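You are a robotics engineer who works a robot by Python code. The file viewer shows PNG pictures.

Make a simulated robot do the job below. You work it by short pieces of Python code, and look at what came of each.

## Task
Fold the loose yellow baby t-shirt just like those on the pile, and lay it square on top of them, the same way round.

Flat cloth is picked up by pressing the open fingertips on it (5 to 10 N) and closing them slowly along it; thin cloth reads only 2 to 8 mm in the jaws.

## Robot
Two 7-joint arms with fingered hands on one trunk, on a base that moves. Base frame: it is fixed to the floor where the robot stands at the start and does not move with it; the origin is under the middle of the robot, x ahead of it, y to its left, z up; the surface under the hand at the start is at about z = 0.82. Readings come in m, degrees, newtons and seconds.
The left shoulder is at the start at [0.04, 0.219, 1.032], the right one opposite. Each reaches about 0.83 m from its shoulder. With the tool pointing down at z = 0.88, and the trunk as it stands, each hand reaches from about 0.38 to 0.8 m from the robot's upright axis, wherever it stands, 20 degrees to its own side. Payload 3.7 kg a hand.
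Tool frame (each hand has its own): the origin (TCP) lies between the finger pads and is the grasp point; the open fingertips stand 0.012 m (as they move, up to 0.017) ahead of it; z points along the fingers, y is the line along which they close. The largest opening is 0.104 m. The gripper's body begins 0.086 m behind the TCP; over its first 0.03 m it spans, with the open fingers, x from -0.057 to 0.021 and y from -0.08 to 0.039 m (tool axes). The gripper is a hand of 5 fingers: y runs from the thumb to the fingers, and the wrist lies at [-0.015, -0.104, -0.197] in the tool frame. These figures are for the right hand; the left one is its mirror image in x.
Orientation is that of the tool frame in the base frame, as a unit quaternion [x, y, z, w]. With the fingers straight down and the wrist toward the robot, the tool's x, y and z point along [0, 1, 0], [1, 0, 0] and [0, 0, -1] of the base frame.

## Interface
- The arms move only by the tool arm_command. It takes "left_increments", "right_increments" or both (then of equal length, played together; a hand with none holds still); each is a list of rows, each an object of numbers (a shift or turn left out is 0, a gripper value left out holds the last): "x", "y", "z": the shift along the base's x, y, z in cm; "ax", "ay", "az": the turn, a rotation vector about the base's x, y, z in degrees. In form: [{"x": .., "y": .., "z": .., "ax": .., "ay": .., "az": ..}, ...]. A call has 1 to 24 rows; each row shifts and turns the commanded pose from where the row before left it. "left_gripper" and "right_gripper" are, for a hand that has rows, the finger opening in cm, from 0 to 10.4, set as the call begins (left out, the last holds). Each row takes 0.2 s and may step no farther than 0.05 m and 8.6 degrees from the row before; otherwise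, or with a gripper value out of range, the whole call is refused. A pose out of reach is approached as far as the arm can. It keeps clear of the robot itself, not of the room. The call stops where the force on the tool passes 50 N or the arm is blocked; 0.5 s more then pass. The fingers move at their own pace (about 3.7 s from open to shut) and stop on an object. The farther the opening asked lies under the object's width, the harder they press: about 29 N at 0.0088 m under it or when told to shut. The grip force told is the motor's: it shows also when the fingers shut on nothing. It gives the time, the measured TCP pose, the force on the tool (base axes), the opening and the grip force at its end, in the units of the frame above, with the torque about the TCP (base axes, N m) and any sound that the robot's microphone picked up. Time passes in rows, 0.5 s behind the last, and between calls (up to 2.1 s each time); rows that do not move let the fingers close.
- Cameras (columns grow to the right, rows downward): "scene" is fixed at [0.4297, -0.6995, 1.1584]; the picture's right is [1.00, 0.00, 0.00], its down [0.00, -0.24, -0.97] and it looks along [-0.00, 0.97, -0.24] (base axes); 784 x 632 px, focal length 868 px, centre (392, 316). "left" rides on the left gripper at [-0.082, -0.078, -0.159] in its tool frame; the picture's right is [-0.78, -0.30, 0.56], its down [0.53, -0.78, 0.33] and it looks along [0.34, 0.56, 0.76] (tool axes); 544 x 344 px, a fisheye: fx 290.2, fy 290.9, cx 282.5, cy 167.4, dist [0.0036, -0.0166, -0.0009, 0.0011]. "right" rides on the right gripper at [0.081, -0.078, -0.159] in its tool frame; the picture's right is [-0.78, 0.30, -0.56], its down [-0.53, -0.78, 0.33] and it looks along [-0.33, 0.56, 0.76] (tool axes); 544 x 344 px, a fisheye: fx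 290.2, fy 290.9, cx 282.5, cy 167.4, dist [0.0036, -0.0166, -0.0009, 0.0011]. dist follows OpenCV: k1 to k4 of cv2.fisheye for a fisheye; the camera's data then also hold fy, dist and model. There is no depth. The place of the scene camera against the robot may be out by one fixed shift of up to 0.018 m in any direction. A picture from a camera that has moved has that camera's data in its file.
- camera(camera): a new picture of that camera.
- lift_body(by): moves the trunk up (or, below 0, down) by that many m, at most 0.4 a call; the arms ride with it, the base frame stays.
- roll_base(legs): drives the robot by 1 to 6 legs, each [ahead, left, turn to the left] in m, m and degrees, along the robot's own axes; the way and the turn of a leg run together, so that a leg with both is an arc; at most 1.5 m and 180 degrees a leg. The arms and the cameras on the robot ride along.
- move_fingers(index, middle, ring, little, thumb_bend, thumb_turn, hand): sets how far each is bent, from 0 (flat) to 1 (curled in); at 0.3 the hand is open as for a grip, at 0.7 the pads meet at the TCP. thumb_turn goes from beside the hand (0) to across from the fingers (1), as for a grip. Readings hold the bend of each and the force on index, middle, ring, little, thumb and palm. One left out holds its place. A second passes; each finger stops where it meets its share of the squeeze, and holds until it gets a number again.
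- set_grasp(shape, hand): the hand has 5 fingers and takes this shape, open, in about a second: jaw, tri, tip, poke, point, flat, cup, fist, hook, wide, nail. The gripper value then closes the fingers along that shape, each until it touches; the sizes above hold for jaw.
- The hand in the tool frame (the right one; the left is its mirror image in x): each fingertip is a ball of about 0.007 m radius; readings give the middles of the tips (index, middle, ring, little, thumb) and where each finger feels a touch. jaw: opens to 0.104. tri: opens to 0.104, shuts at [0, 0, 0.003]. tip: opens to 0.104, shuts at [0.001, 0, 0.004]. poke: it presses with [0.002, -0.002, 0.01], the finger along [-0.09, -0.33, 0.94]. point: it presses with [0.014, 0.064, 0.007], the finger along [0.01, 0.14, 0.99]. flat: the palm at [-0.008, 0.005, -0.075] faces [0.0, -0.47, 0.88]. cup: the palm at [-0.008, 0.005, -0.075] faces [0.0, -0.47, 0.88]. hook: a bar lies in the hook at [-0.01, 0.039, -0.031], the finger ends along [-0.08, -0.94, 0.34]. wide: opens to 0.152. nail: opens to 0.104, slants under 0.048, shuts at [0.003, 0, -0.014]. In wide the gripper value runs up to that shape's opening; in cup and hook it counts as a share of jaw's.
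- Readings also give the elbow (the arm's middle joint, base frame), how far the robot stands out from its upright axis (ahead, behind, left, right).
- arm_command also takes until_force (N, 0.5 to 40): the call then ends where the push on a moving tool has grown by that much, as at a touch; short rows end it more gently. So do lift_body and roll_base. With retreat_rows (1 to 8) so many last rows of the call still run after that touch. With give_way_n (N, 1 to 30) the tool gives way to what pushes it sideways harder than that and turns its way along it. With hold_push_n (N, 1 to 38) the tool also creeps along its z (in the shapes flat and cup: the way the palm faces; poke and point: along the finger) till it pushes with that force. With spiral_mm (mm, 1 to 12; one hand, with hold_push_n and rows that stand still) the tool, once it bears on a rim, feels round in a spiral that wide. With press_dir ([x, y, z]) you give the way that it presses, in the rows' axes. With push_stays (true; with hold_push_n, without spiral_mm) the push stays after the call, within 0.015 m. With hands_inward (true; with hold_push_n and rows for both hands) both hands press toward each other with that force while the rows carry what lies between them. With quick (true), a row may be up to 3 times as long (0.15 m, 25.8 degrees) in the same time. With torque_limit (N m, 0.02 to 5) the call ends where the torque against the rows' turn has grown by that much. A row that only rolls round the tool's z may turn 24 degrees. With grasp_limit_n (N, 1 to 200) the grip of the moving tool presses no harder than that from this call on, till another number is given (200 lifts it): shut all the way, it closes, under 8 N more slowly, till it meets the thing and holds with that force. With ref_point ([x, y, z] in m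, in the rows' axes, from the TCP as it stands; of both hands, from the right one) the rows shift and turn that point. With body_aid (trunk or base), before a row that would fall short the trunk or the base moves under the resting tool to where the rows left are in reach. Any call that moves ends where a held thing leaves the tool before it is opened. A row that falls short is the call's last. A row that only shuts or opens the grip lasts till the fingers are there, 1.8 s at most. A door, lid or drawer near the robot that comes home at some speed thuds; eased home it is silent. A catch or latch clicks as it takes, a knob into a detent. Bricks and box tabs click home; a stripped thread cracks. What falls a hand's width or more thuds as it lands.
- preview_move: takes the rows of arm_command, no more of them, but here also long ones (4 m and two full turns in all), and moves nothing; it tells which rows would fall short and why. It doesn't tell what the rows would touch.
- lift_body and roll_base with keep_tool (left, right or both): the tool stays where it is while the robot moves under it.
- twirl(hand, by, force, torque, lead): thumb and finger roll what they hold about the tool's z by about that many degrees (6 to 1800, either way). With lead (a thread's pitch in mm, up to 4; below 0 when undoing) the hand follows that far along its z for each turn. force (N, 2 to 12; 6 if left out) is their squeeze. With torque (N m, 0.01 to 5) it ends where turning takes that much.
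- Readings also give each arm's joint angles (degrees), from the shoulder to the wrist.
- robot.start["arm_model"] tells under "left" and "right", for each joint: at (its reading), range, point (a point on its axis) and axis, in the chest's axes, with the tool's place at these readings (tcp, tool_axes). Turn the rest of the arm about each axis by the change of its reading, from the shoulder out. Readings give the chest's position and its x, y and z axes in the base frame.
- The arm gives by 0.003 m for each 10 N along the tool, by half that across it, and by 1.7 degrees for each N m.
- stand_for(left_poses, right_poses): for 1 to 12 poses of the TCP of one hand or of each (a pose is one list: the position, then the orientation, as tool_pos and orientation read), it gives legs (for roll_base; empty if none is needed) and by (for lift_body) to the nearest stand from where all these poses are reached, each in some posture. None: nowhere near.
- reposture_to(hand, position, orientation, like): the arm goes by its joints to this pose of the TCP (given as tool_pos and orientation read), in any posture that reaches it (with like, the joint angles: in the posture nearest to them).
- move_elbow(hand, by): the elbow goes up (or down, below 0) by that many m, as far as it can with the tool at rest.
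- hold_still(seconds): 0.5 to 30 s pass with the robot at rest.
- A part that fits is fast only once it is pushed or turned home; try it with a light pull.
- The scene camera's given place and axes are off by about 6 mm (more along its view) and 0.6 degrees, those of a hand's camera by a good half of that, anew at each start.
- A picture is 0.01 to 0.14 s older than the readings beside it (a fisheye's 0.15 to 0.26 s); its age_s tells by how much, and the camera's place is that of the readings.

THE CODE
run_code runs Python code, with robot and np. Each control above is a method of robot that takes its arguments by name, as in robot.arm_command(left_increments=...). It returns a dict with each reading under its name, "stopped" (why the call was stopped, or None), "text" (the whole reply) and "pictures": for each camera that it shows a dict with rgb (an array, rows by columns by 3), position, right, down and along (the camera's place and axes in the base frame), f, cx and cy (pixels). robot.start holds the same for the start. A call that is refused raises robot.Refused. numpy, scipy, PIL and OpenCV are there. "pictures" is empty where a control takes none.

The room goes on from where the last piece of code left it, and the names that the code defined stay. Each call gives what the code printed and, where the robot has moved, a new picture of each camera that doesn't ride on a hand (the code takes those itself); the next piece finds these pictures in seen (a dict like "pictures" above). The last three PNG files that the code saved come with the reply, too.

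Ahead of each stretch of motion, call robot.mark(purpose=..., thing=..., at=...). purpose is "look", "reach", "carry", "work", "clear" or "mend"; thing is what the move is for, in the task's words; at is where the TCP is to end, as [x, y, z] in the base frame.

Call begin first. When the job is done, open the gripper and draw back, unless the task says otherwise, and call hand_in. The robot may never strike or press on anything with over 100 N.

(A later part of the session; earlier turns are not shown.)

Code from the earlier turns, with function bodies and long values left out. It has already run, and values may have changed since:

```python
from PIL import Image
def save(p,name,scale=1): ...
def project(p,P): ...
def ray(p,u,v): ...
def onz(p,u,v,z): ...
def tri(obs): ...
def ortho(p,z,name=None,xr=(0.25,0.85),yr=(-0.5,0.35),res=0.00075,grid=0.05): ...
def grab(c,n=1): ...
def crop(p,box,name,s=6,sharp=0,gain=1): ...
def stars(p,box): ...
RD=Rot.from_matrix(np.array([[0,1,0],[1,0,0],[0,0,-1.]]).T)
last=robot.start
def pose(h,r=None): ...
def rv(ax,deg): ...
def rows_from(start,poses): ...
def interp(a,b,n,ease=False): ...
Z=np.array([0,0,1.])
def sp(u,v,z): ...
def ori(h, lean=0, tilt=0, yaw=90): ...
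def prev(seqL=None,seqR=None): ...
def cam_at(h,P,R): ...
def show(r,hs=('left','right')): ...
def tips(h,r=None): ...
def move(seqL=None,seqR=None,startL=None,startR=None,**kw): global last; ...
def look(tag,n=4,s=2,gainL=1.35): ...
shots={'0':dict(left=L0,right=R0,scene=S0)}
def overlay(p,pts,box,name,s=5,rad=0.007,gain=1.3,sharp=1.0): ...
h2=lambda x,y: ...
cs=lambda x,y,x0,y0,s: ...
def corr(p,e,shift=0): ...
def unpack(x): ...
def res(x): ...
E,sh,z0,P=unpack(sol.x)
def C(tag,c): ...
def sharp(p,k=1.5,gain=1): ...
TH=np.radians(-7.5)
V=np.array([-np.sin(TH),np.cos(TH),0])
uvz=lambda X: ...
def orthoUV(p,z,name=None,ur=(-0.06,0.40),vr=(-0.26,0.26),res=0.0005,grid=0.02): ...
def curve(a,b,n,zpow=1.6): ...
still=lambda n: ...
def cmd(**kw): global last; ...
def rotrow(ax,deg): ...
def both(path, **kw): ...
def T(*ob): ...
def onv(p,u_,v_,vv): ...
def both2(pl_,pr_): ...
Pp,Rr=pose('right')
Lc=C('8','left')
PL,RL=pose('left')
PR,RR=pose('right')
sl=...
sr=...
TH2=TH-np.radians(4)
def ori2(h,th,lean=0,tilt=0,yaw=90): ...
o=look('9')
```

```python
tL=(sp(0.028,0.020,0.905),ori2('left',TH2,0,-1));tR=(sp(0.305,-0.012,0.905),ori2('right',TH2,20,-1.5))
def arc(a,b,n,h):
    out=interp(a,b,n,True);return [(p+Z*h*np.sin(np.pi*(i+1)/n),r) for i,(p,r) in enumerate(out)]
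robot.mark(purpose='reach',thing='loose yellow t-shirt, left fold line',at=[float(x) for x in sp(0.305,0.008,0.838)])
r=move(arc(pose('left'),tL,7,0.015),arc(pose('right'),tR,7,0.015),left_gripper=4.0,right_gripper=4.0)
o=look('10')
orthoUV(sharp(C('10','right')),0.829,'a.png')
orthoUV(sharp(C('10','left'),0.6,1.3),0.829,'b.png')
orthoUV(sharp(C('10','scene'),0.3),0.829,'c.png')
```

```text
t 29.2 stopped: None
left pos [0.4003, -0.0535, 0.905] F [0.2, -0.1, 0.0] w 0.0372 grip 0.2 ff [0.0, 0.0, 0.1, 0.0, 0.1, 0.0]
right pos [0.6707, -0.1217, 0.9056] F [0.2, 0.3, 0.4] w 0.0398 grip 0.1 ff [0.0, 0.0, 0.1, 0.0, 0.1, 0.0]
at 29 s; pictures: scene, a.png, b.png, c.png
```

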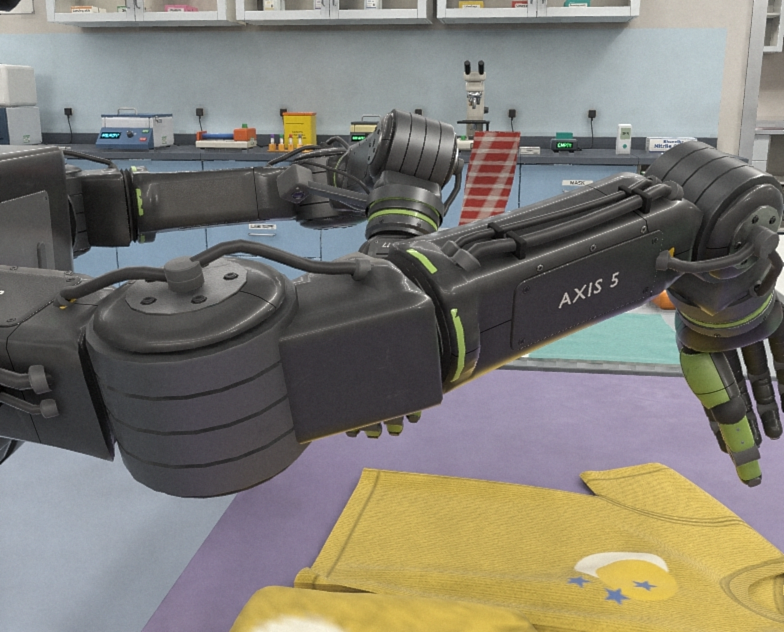

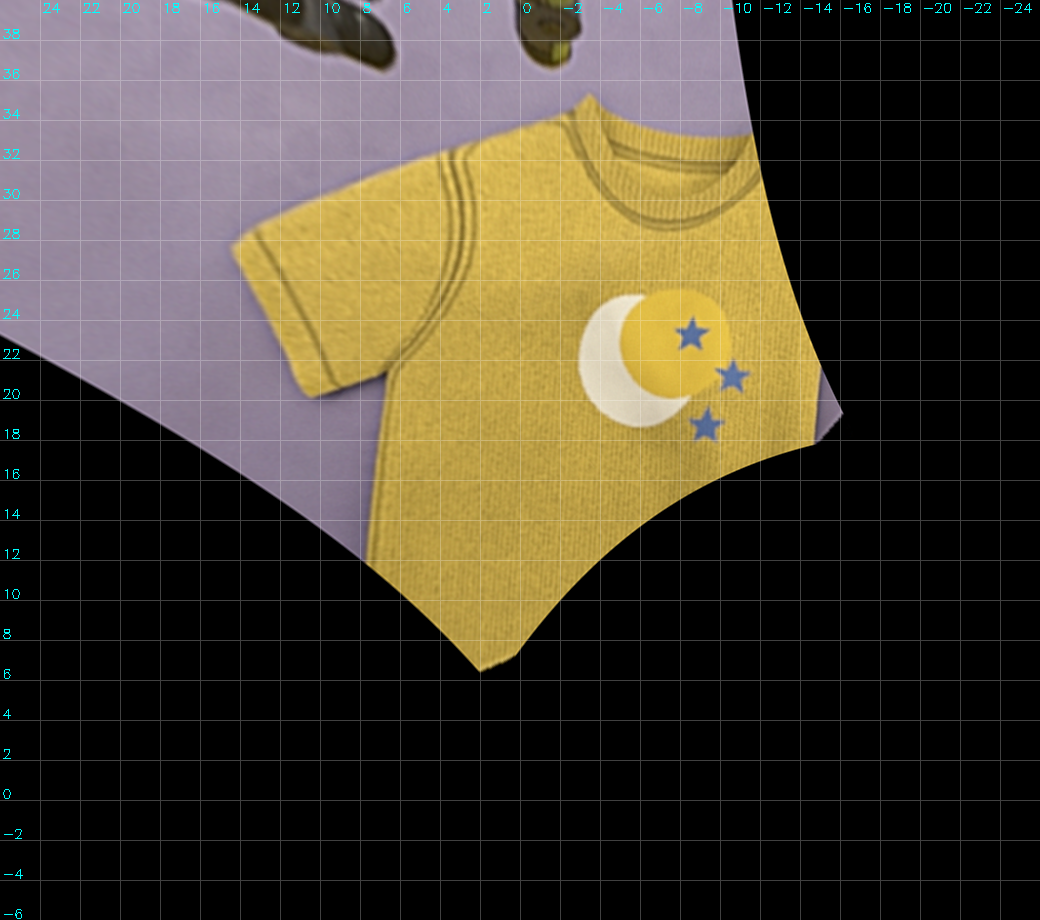

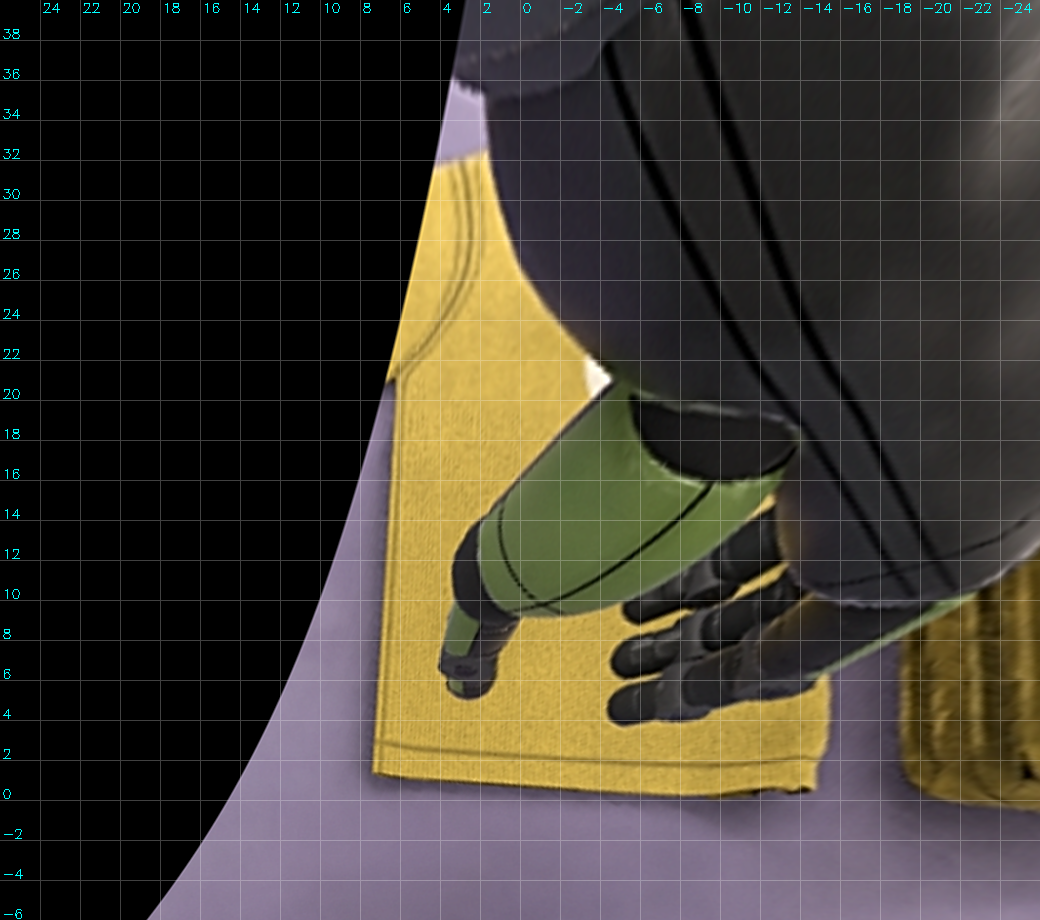

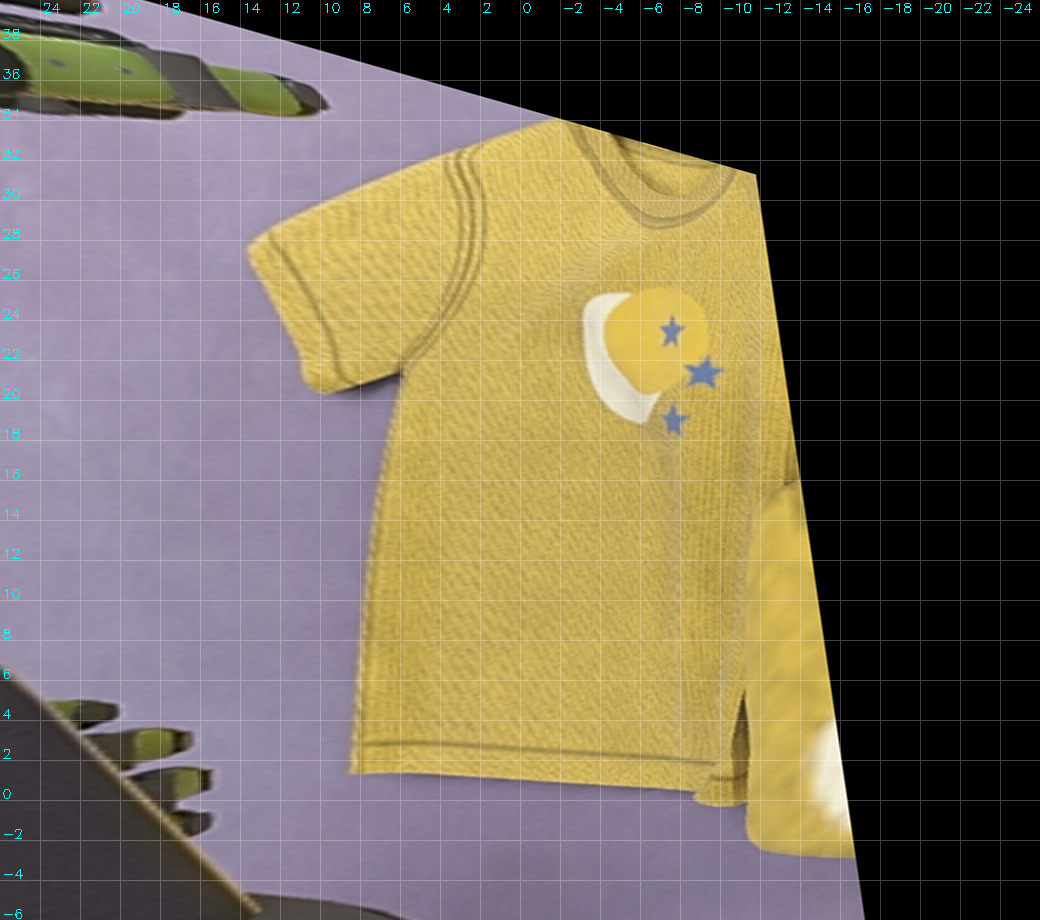

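```python
Lc,Rc,Sc=C('10','left'),C('10','right'),C('10','scene')
def px(p,c,r_,z=0.829,ur=(-0.06,0.40),vr=(-0.26,0.26),res=0.0005):
    return tuple(project(p,sp(ur[1]-r_*res,vr[1]-c*res,z)))
print('hemL',T((Lc,*px(Lc,374,772)),(Sc,*px(Sc,350,772))))
print('armpit',T((Rc,*px(Rc,388,373)),(Sc,*px(Sc,404,369)),(Lc,*px(Lc,397,378))))
print('slup',T((Rc,*px(Rc,231,248)),(Sc,*px(Sc,247,248))))
print('seamtop',T((Rc,*px(Rc,451,149)),(Sc,*px(Sc,461,148)),(Lc,*px(Lc,459,158))))
for n,a,b in[('s1',(692,334),(672,332)),('s2',(733,377),(703,373)),('s3',(707,426),(673,420))]: print(n,T((Rc,*px(Rc,*a)),(Sc,*px(Sc,*b))))
R9,L9=C('9','right'),C('9','left')
print('hem fold corner',T((L9,*h2(665,384)),(Sc,296,574),(Lc,*px(Lc,815,790))))
print('colL',T((R9,*h2(502,374)),(Rc,*px(Rc,590,93))))
orthoUV(sharp(R9),0.836,'a.png');orthoUV(sharp(L9,0.6,1.3),0.836,'b.png')
crop(Lc,(250,60,400,280),'c.png',5,0.8,1.3)
```

```text
hemL (array([0.0144, 0.0739, 0.8336]), [[-1.5, 1.3], [-1.6, 0.4]])
armpit (array([0.2142, 0.063 , 0.8279]), [[-1.8, 3.4], [-2.2, -1.5], [-0.6, 1.7]])
slup (array([0.2795, 0.1528, 0.8221]), [[-0.2, -0.2], [0.4, -0.0]])
seamtop (array([0.3253, 0.0318, 0.8282]), [[-1.6, 2.4], [-1.8, -0.5], [-0.8, 1.5]])
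s1 (array([ 0.2317, -0.086 ,  0.8348]), [[0.8, 0.3], [-0.7, 0.1]])
s2 (array([ 0.2105, -0.1057,  0.8375]), [[1.2, 0.7], [-1.3, 0.1]])
s3 (array([ 0.1872, -0.0933,  0.8389]), [[1.5, 1.0], [-1.6, -0.1]])
hem fold corner (array([ 0.0021, -0.1298,  0.8474]), [[-1.0, 3.6], [-4.4, 2.1], [-1.2, -0.4]])
colL (array([ 0.3532, -0.0352,  0.8295]), [[-0.1, -0.1], [0.1, 0.2]])
at 29 s; pictures: a.png, b.png, c.png
```

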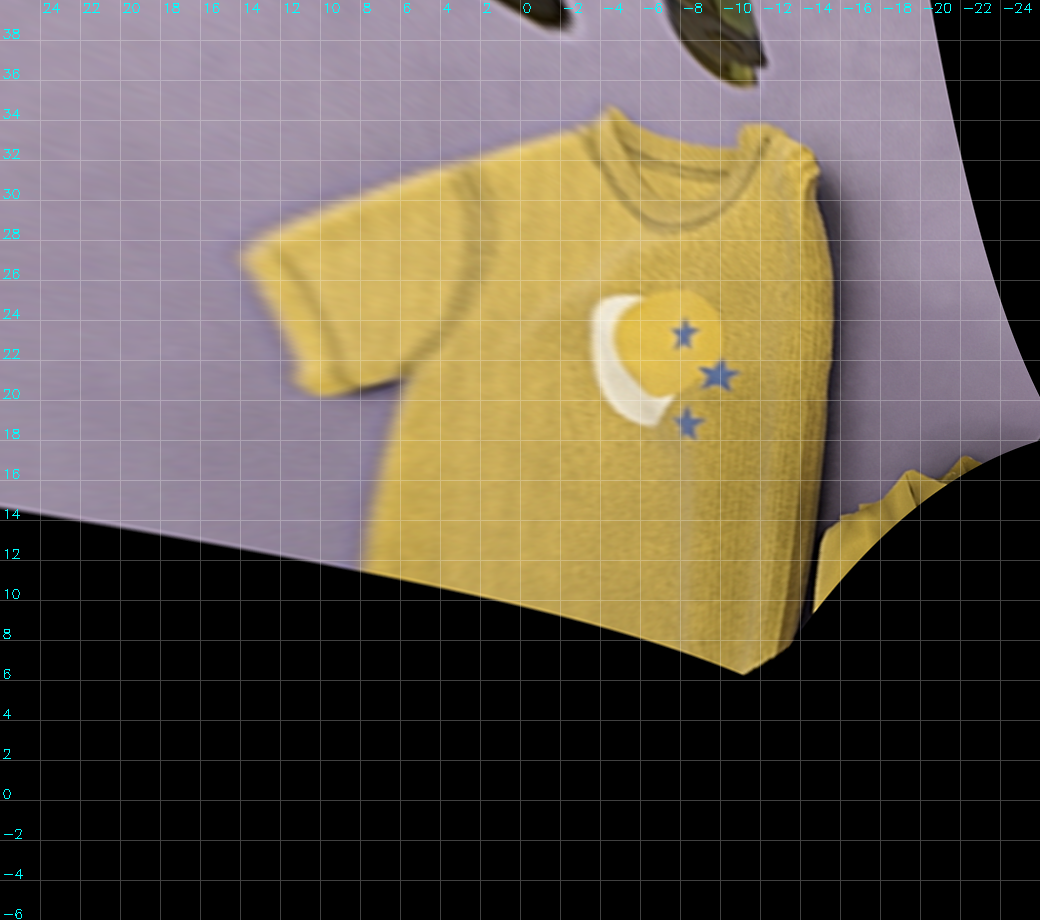

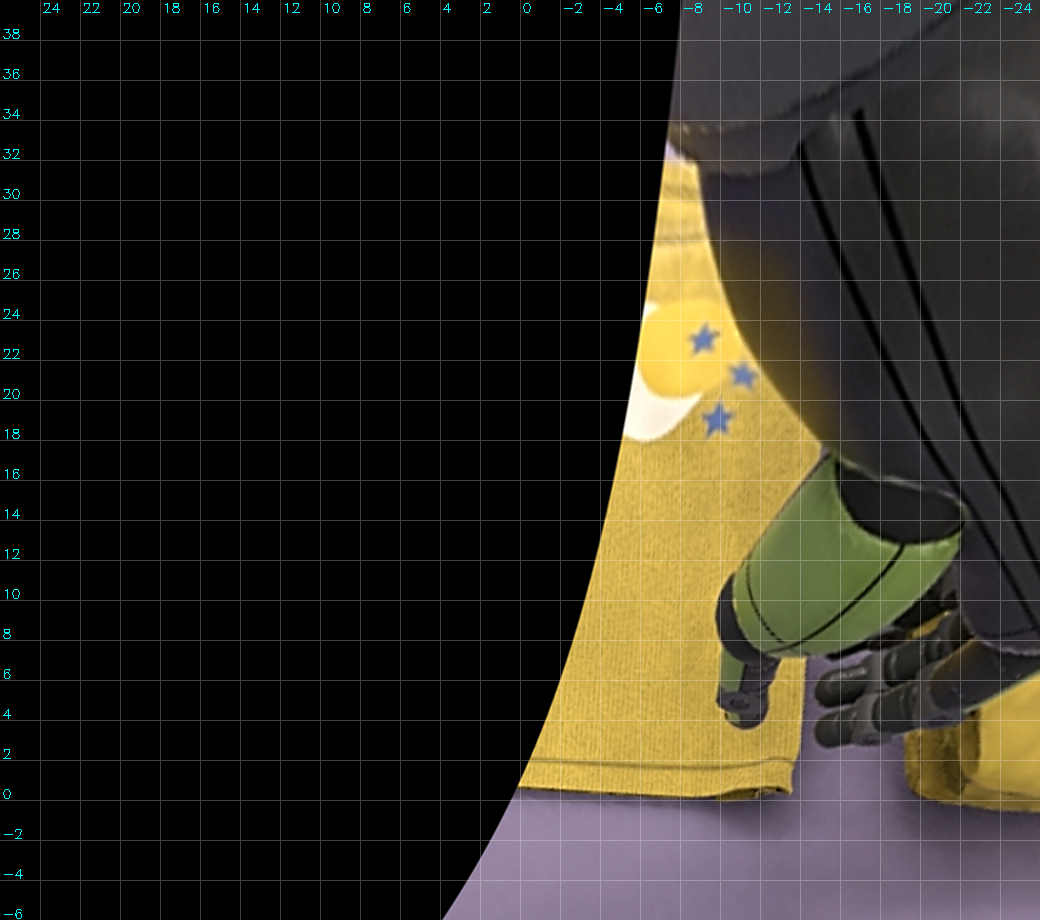

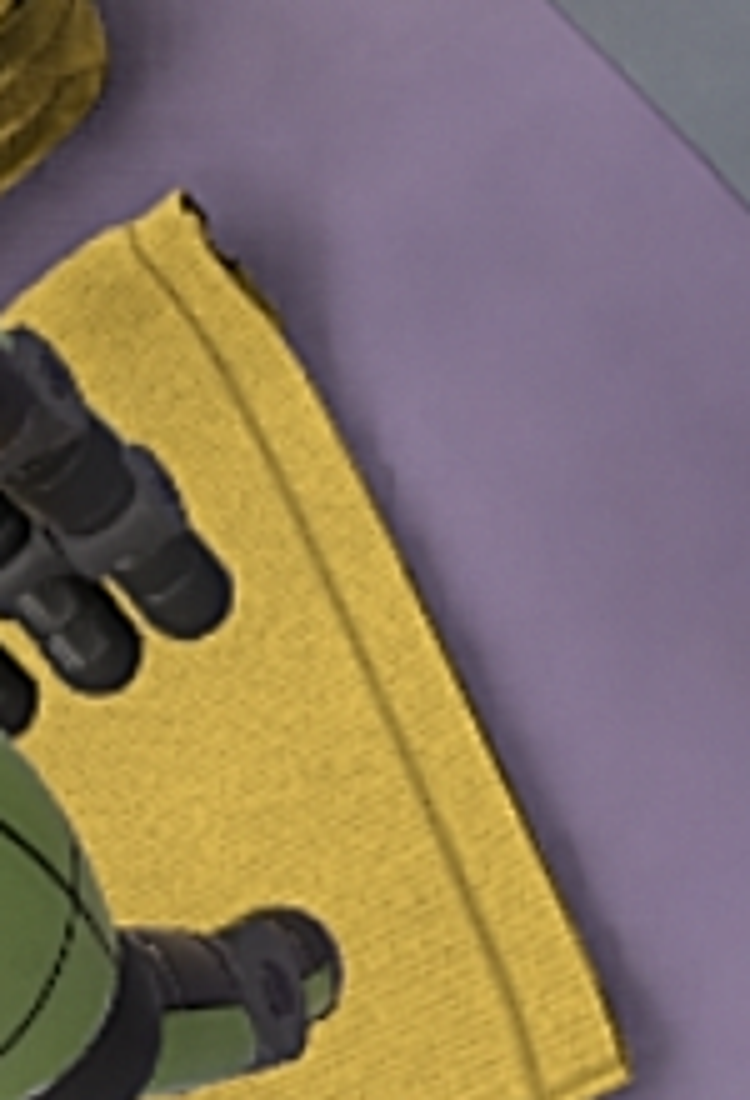

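```python
TH2=TH-np.radians(4.3);U2=np.array([np.cos(TH2),np.sin(TH2),0]);V2=np.array([-np.sin(TH2),np.cos(TH2),0])
gL=(sp(0.034,0.015,0.841),ori2('left',TH2,0,-1));gR=(sp(0.311,-0.0055,0.847),ori2('right',TH2,20,-1.5))
r=move(curve(pose('left'),gL,5),curve(pose('right'),gR,5))
robot.mark(purpose='work',thing='loose yellow t-shirt, pinch up the left fold line',at=[float(x) for x in gR[0]-0.009*Z])
r=cmd(left_increments=[{'z':0}]*7,right_increments=[{'z':0}]*7,hold_push_n=7,press_dir=[0,0,-1])
print(r['left_wrist_torque'],r['right_wrist_torque'])
o=look('11')
```

```text
t 30.7 stopped: None
left pos [0.4054, -0.0582, 0.8402] F [0.3, 0.3, -0.2] w 0.0372 grip 0.1 ff [0.0, 0.1, 0.0, 0.0, 0.0, 0.0]
right pos [0.6775, -0.115, 0.8464] F [0.0, 0.3, 0.5] w 0.0398 grip 0.1 ff [0.0, 0.0, 0.1, 0.0, 0.1, 0.1]
t 32.6 stopped: None
left pos [0.4058, -0.0588, 0.831] F [-1.2, 0.2, 6.3] w 0.041 grip 0.2 ff [0.0, 0.0, 0.1, 0.0, 0.0, 0.0]
right pos [0.6774, -0.1143, 0.8378] F [-0.6, 0.0, 6.9] w 0.0408 grip 0.0 ff [0.0, 0.1, 0.1, 0.1, 0.0, 0.1]
[-0.1, 0.05, -0.03] [0.12, -0.04, 0.0]
at 33 s; pictures: scene, l.png, r.png
```

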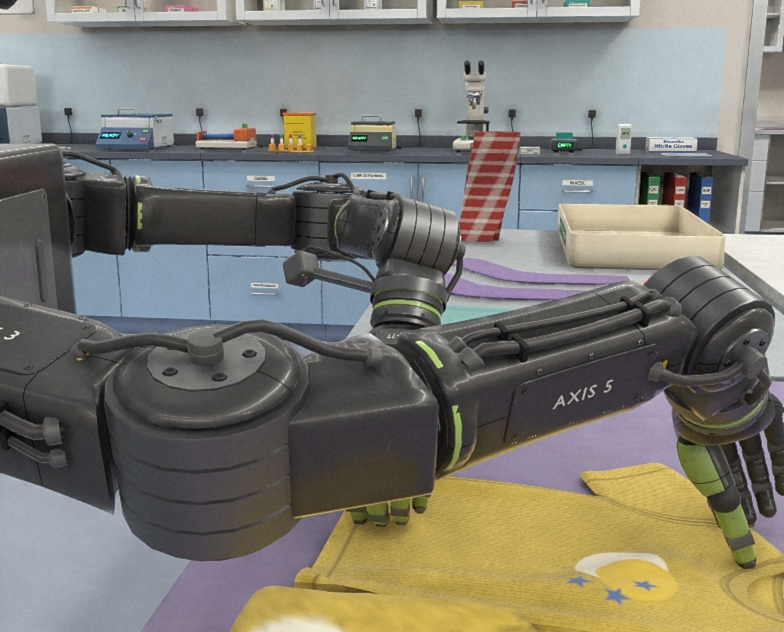

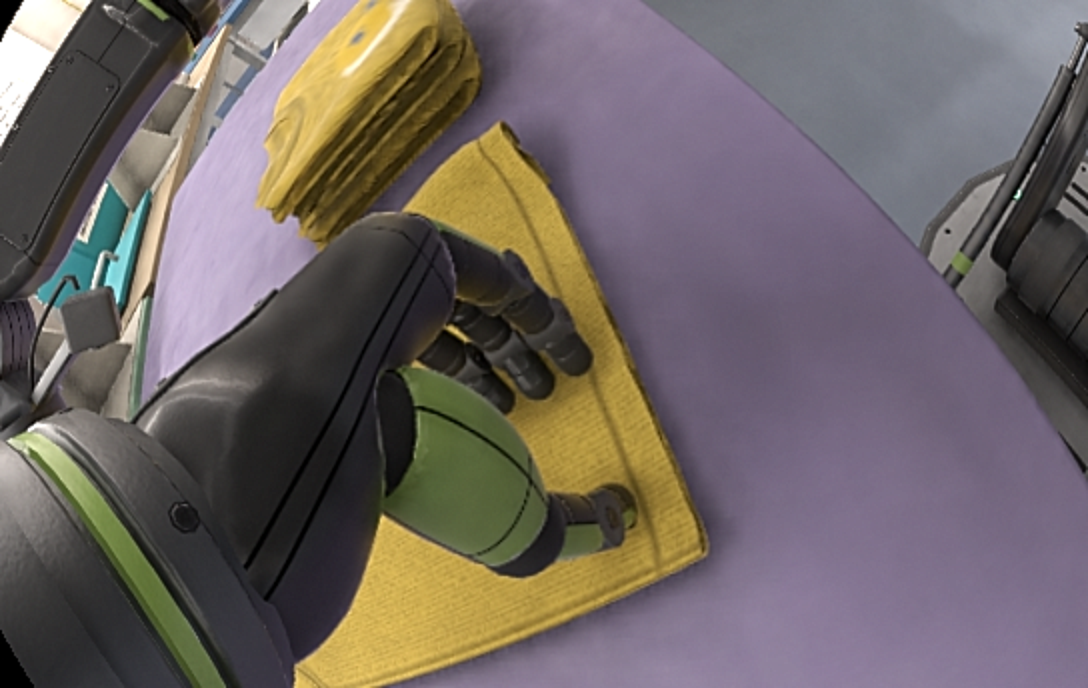

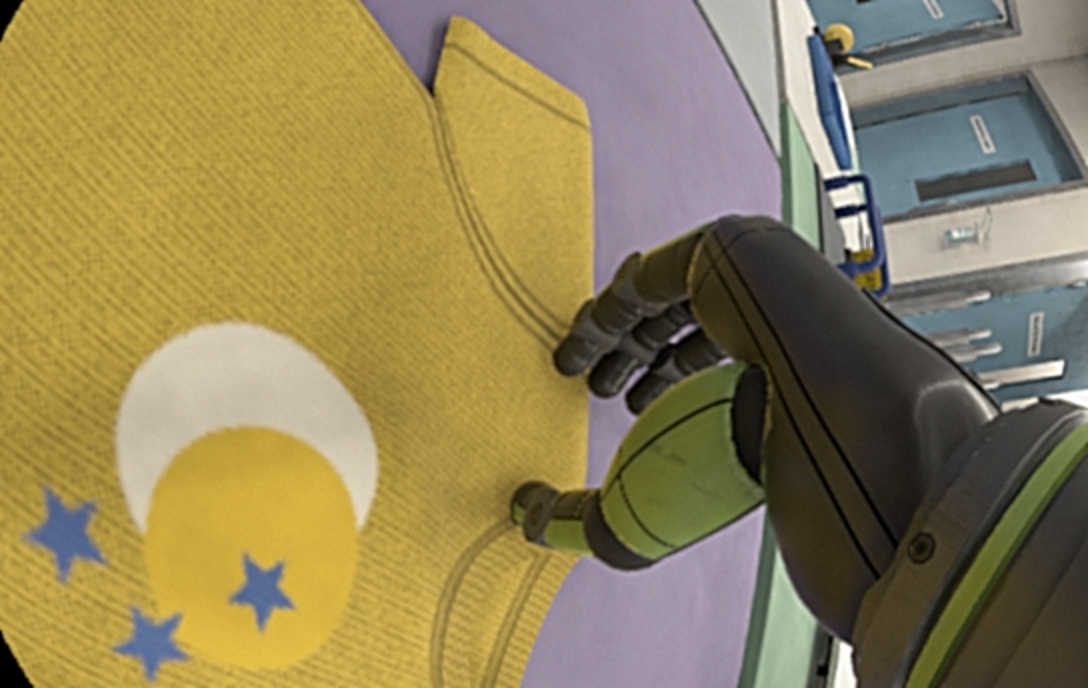

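```python
r=cmd(left_increments=[rotrow(U2,-0.8)]+[{'z':0}]*7,right_increments=[rotrow(U2,0.8)]+[{'z':0}]*7,hold_push_n=7,press_dir=[0,0,-1],left_gripper=0,right_gripper=0)
print(r['left_fingertips'],r['right_fingertips'])
o=look('12')
```

```text
t 34.7 stopped: None
left pos [0.4061, -0.0584, 0.8327] F [0.0, -0.8, 7.0] w 0.0 grip 9.2 ff [0.0, 0.1, 0.0, 0.0, 0.1, 0.0]
right pos [0.6775, -0.1137, 0.8384] F [0.2, 1.2, 6.5] w 0.0 grip 14.3 ff [0.0, 0.0, 0.0, 0.1, 0.0, 0.1]
[[-0.006, 0.0066, 0.0051], [0.0124, 0.0036, 0.0058], [0.0277, 0.0001, 0.0013], [0.0425, 0.0017, -0.0126], [0.0012, -0.0112, 0.0042]] [[0.006, 0.0039, 0.004], [-0.0107, 0.0039, 0.0049], [-0.0272, 0.0003, 0.0003], [-0.0429, 0.0009, -0.0114], [-0.0006, -0.0106, 0.0053]]
at 35 s; pictures: scene, l.png, r.png
```

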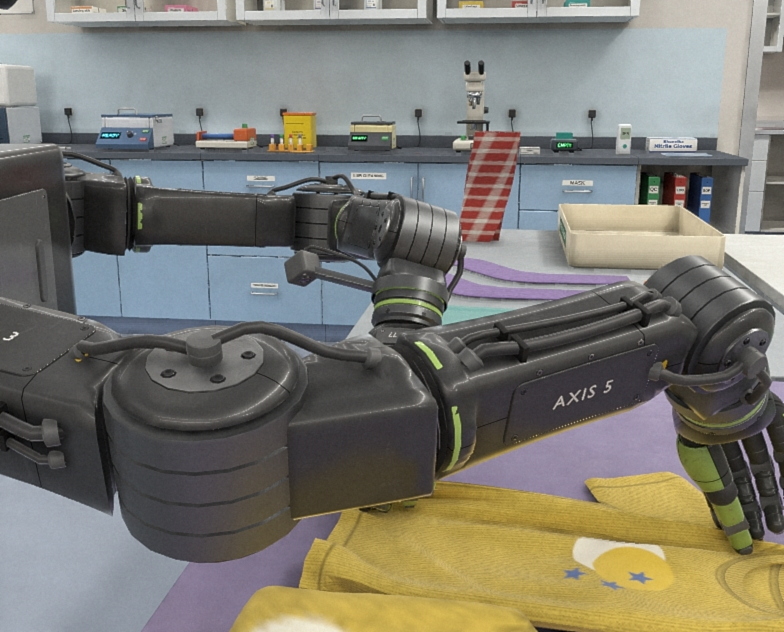

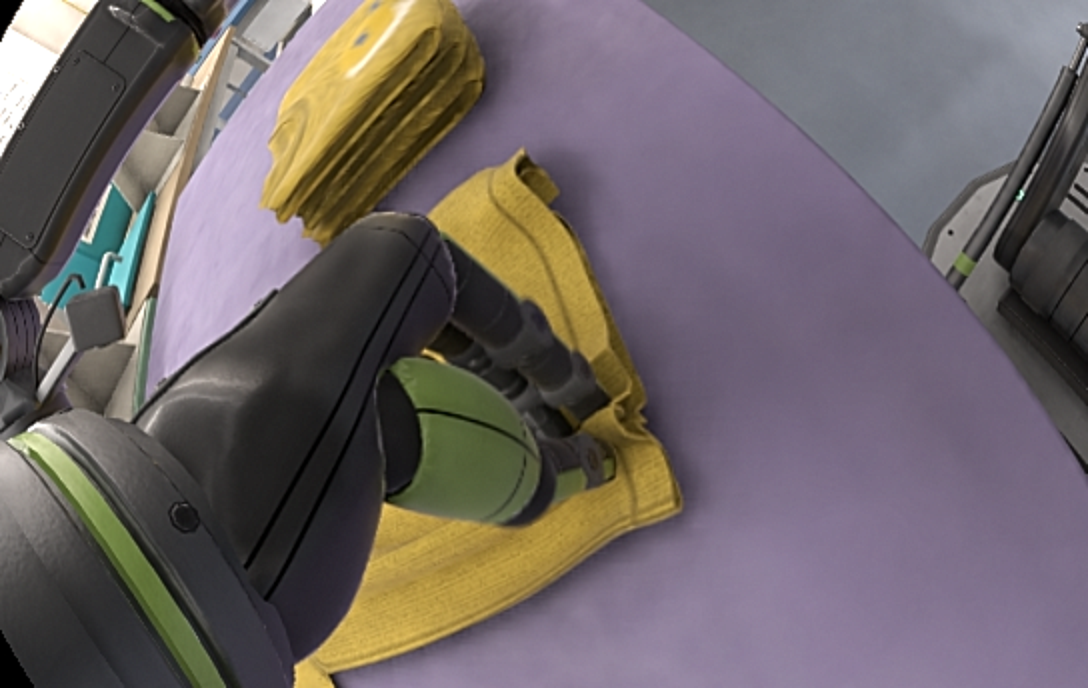

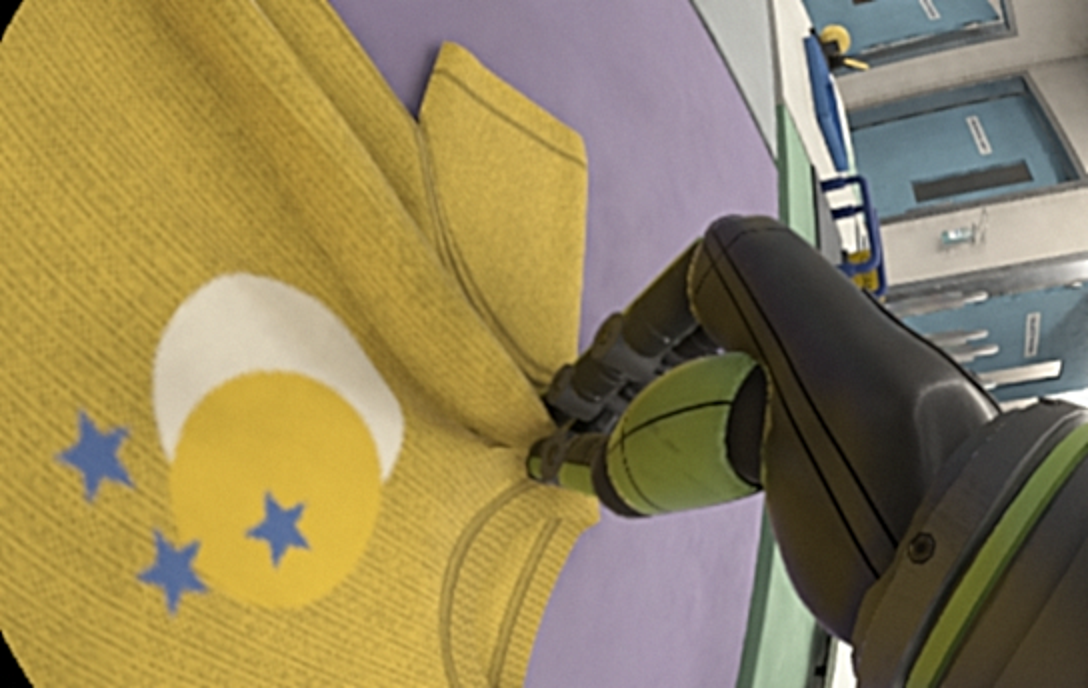

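```python
a=[np.array(Image.fromarray(sharp(shots[t]['left'],0.8,1.4)['rgb']).crop((215,45,315,145)).resize((700,700),Image.BICUBIC)) for t in('11','12')]
Image.fromarray(np.hstack(a)).save('a.png')
a=[np.array(Image.fromarray(sharp(shots[t]['scene'],0.5,1.0)['rgb']).crop((280,510,400,610)).resize((720,600),Image.BICUBIC)) for t in('11','12')]
Image.fromarray(np.hstack(a)).save('b.png')
crop(o['left'],(265,160,365,270),'c.png',9,0.8,1.4)
```

```text
at 35 s; pictures: a.png, b.png, c.png
```

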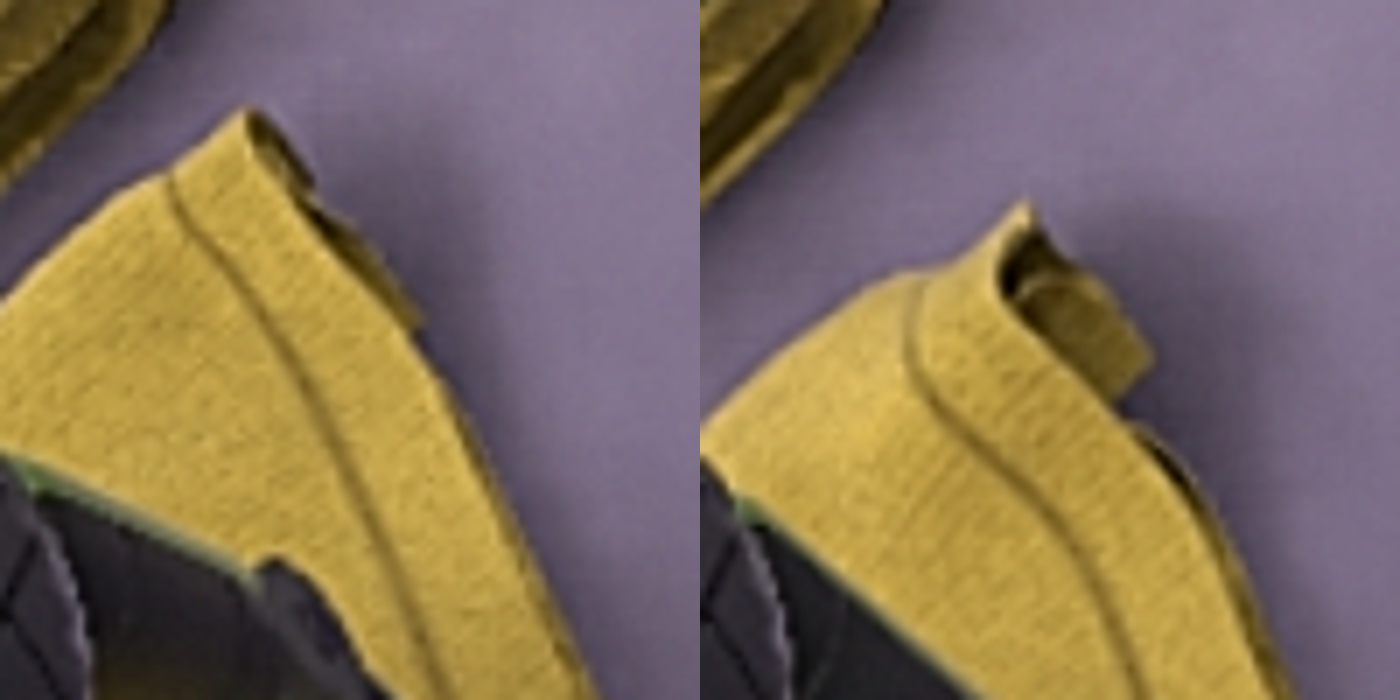

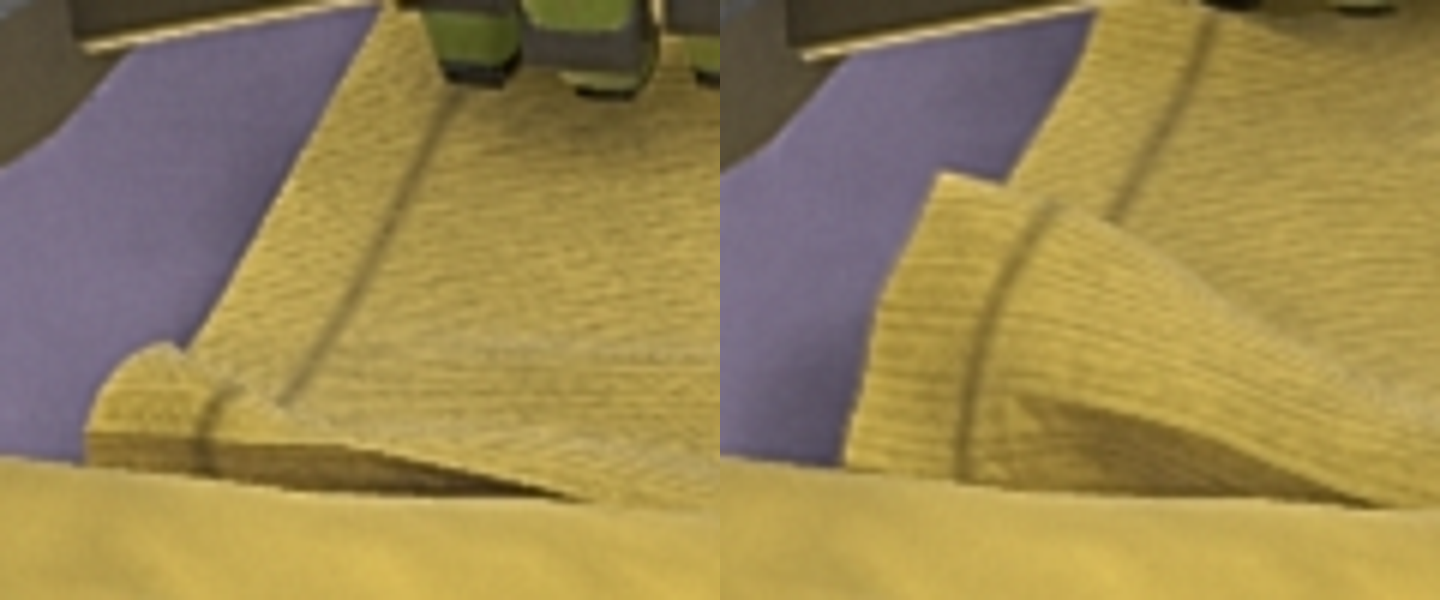

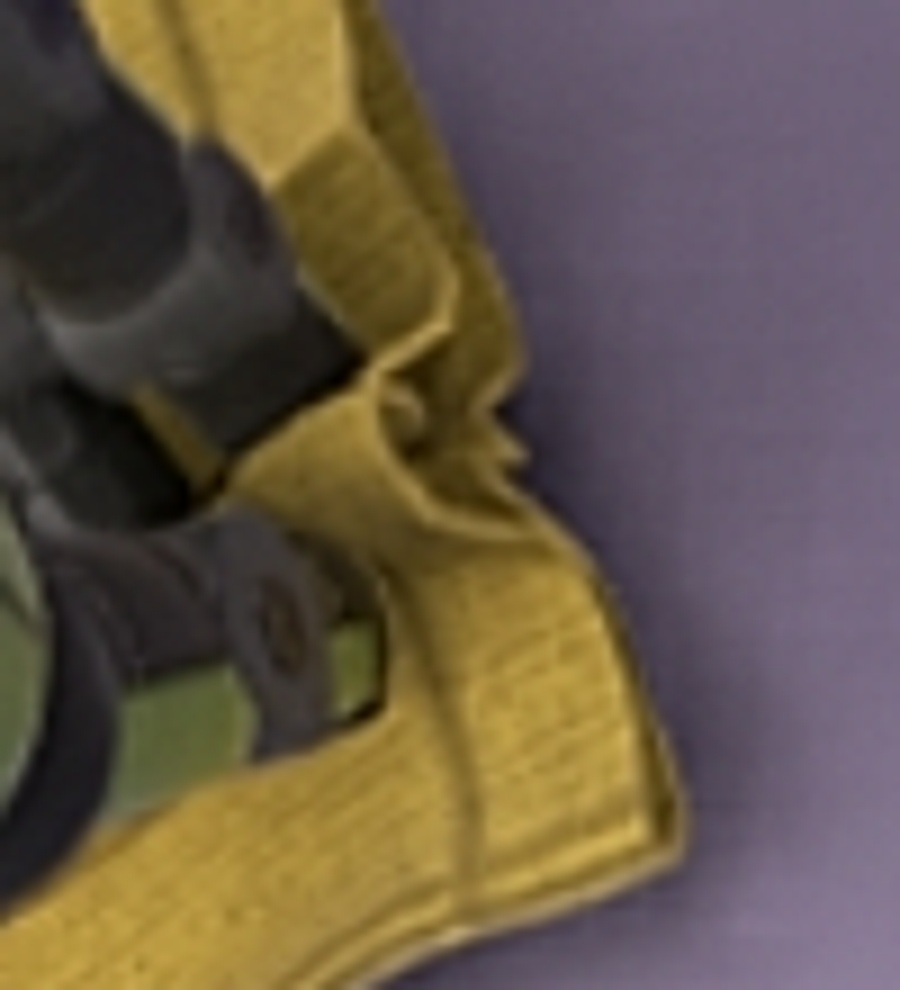

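```python
print('flap corner before',uvz(onz(C('11','left'),215+420/7,45+328/7,0.824)),'after',uvz(onz(C('12','left'),215+453/7,45+355/7,0.824)))
PL0,RL0=pose('left');PR0,RR0=pose('right')
def bothB(pl_,pr_=None):
    pr_=pr_ or pl_
    return [(PL0+a*U2+b*V2+c*Z,rv(U2,-t)*RL0) for a,b,c,t in pl_],[(PR0+a*U2+b*V2+c*Z,rv(U2,-t)*RR0) for a,b,c,t in pr_]
sl,sr=bothB([(0,0,0,0),(0,-0.002,0.007,0),(0,-0.014,0.02,0),(0,-0.031,0.036,0),(0,-0.048,0.052,0)])
robot.mark(purpose='work',thing='loose yellow t-shirt, lift the left fold line',at=[float(x) for x in PR0-0.16*V2+0.13*Z])
r=move(sl,sr)
o=look('13')
```

```text
flap corner before [ 0.0022 -0.0939  0.824 ] after [ 0.0011 -0.0885  0.824 ]
t 36.7 stopped: None
left pos [0.3957, -0.1059, 0.8804] F [0.7, -0.1, 0.0] w 0.0 grip 29.0 ff [0.0, 0.0, 0.0, 0.0, 0.1, 0.0]
right pos [0.6676, -0.1627, 0.8865] F [-0.8, 0.4, -0.1] w 0.0 grip 28.3 ff [0.1, 0.0, 0.1, 0.1, 0.0, 0.0]
at 37 s; pictures: scene, l.png, r.png
```

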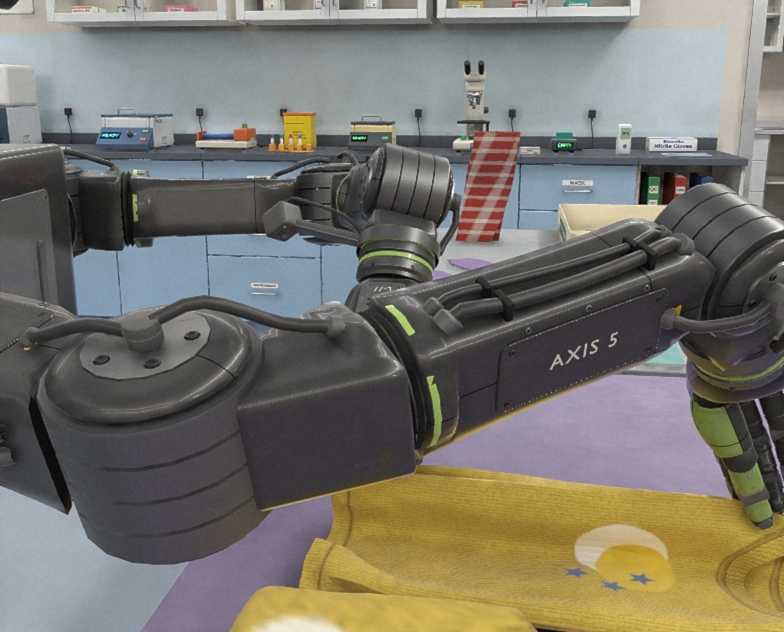

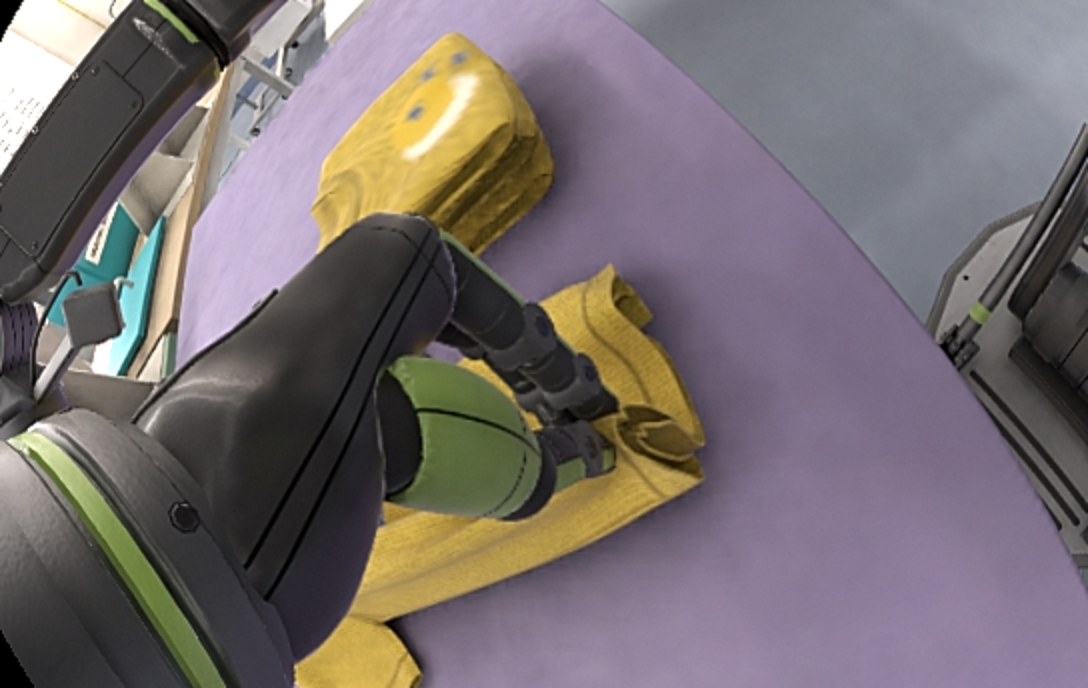

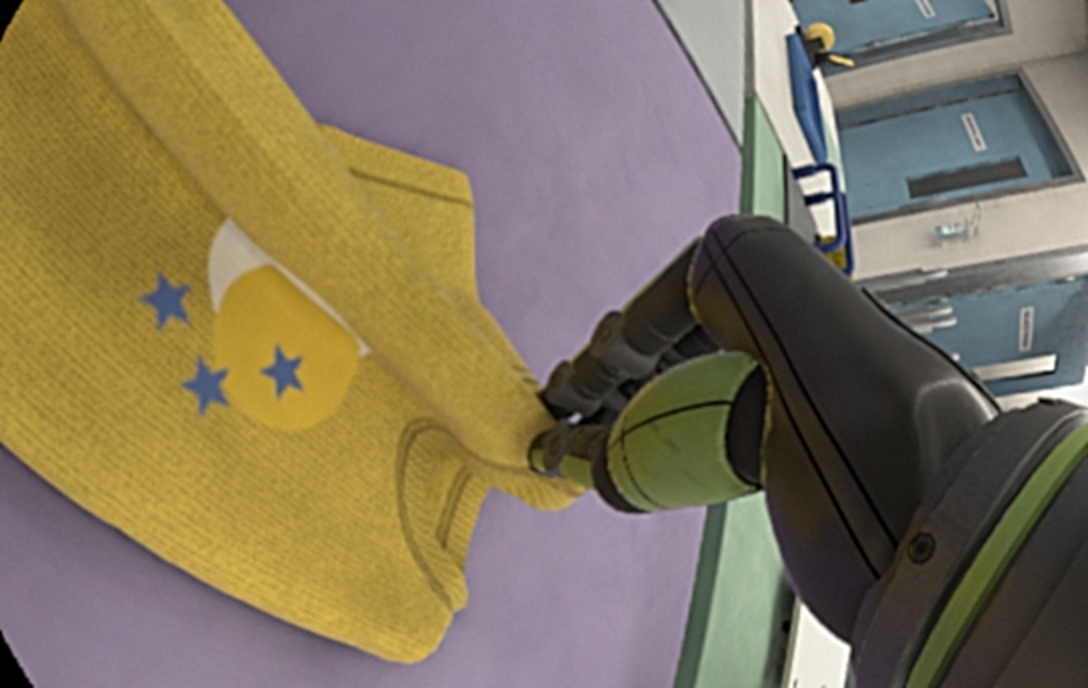

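```python
sl,sr=bothB([(0,-0.066,0.068,0),(0,-0.088,0.088,0),(0,-0.11,0.106,0),(0,-0.132,0.12,0),(0,-0.149,0.128,0),(0,-0.158,0.130,0)])
r=prev(sl,sr)
r=move(sl,sr)
o=look('14')
```

```text
every row is in reach
left fingertips at the last pose, as now bent (base frame): [[0.365, -0.216, 0.957], [0.38, -0.218, 0.957], [0.401, -0.219, 0.962], [0.416, -0.223, 0.975], [0.376, -0.205, 0.958]]
right fingertips at the last pose, as now bent (base frame): [[0.641, -0.263, 0.961], [0.658, -0.268, 0.968], [0.67, -0.275, 0.977], [0.681, -0.276, 0.994], [0.645, -0.277, 0.963]]
t 38.9 stopped: None
left pos [0.3747, -0.2132, 0.962] F [0.4, -0.2, 0.1] w 0.0 grip 29.0 ff [0.0, 0.1, 0.0, 0.0, 0.0, 0.0]
right pos [0.6456, -0.2682, 0.9674] F [-0.5, 0.7, 0.2] w 0.0 grip 28.6 ff [0.0, 0.0, 0.1, 0.0, 0.0, 0.1]
at 39 s; pictures: scene, l.png, r.png
```

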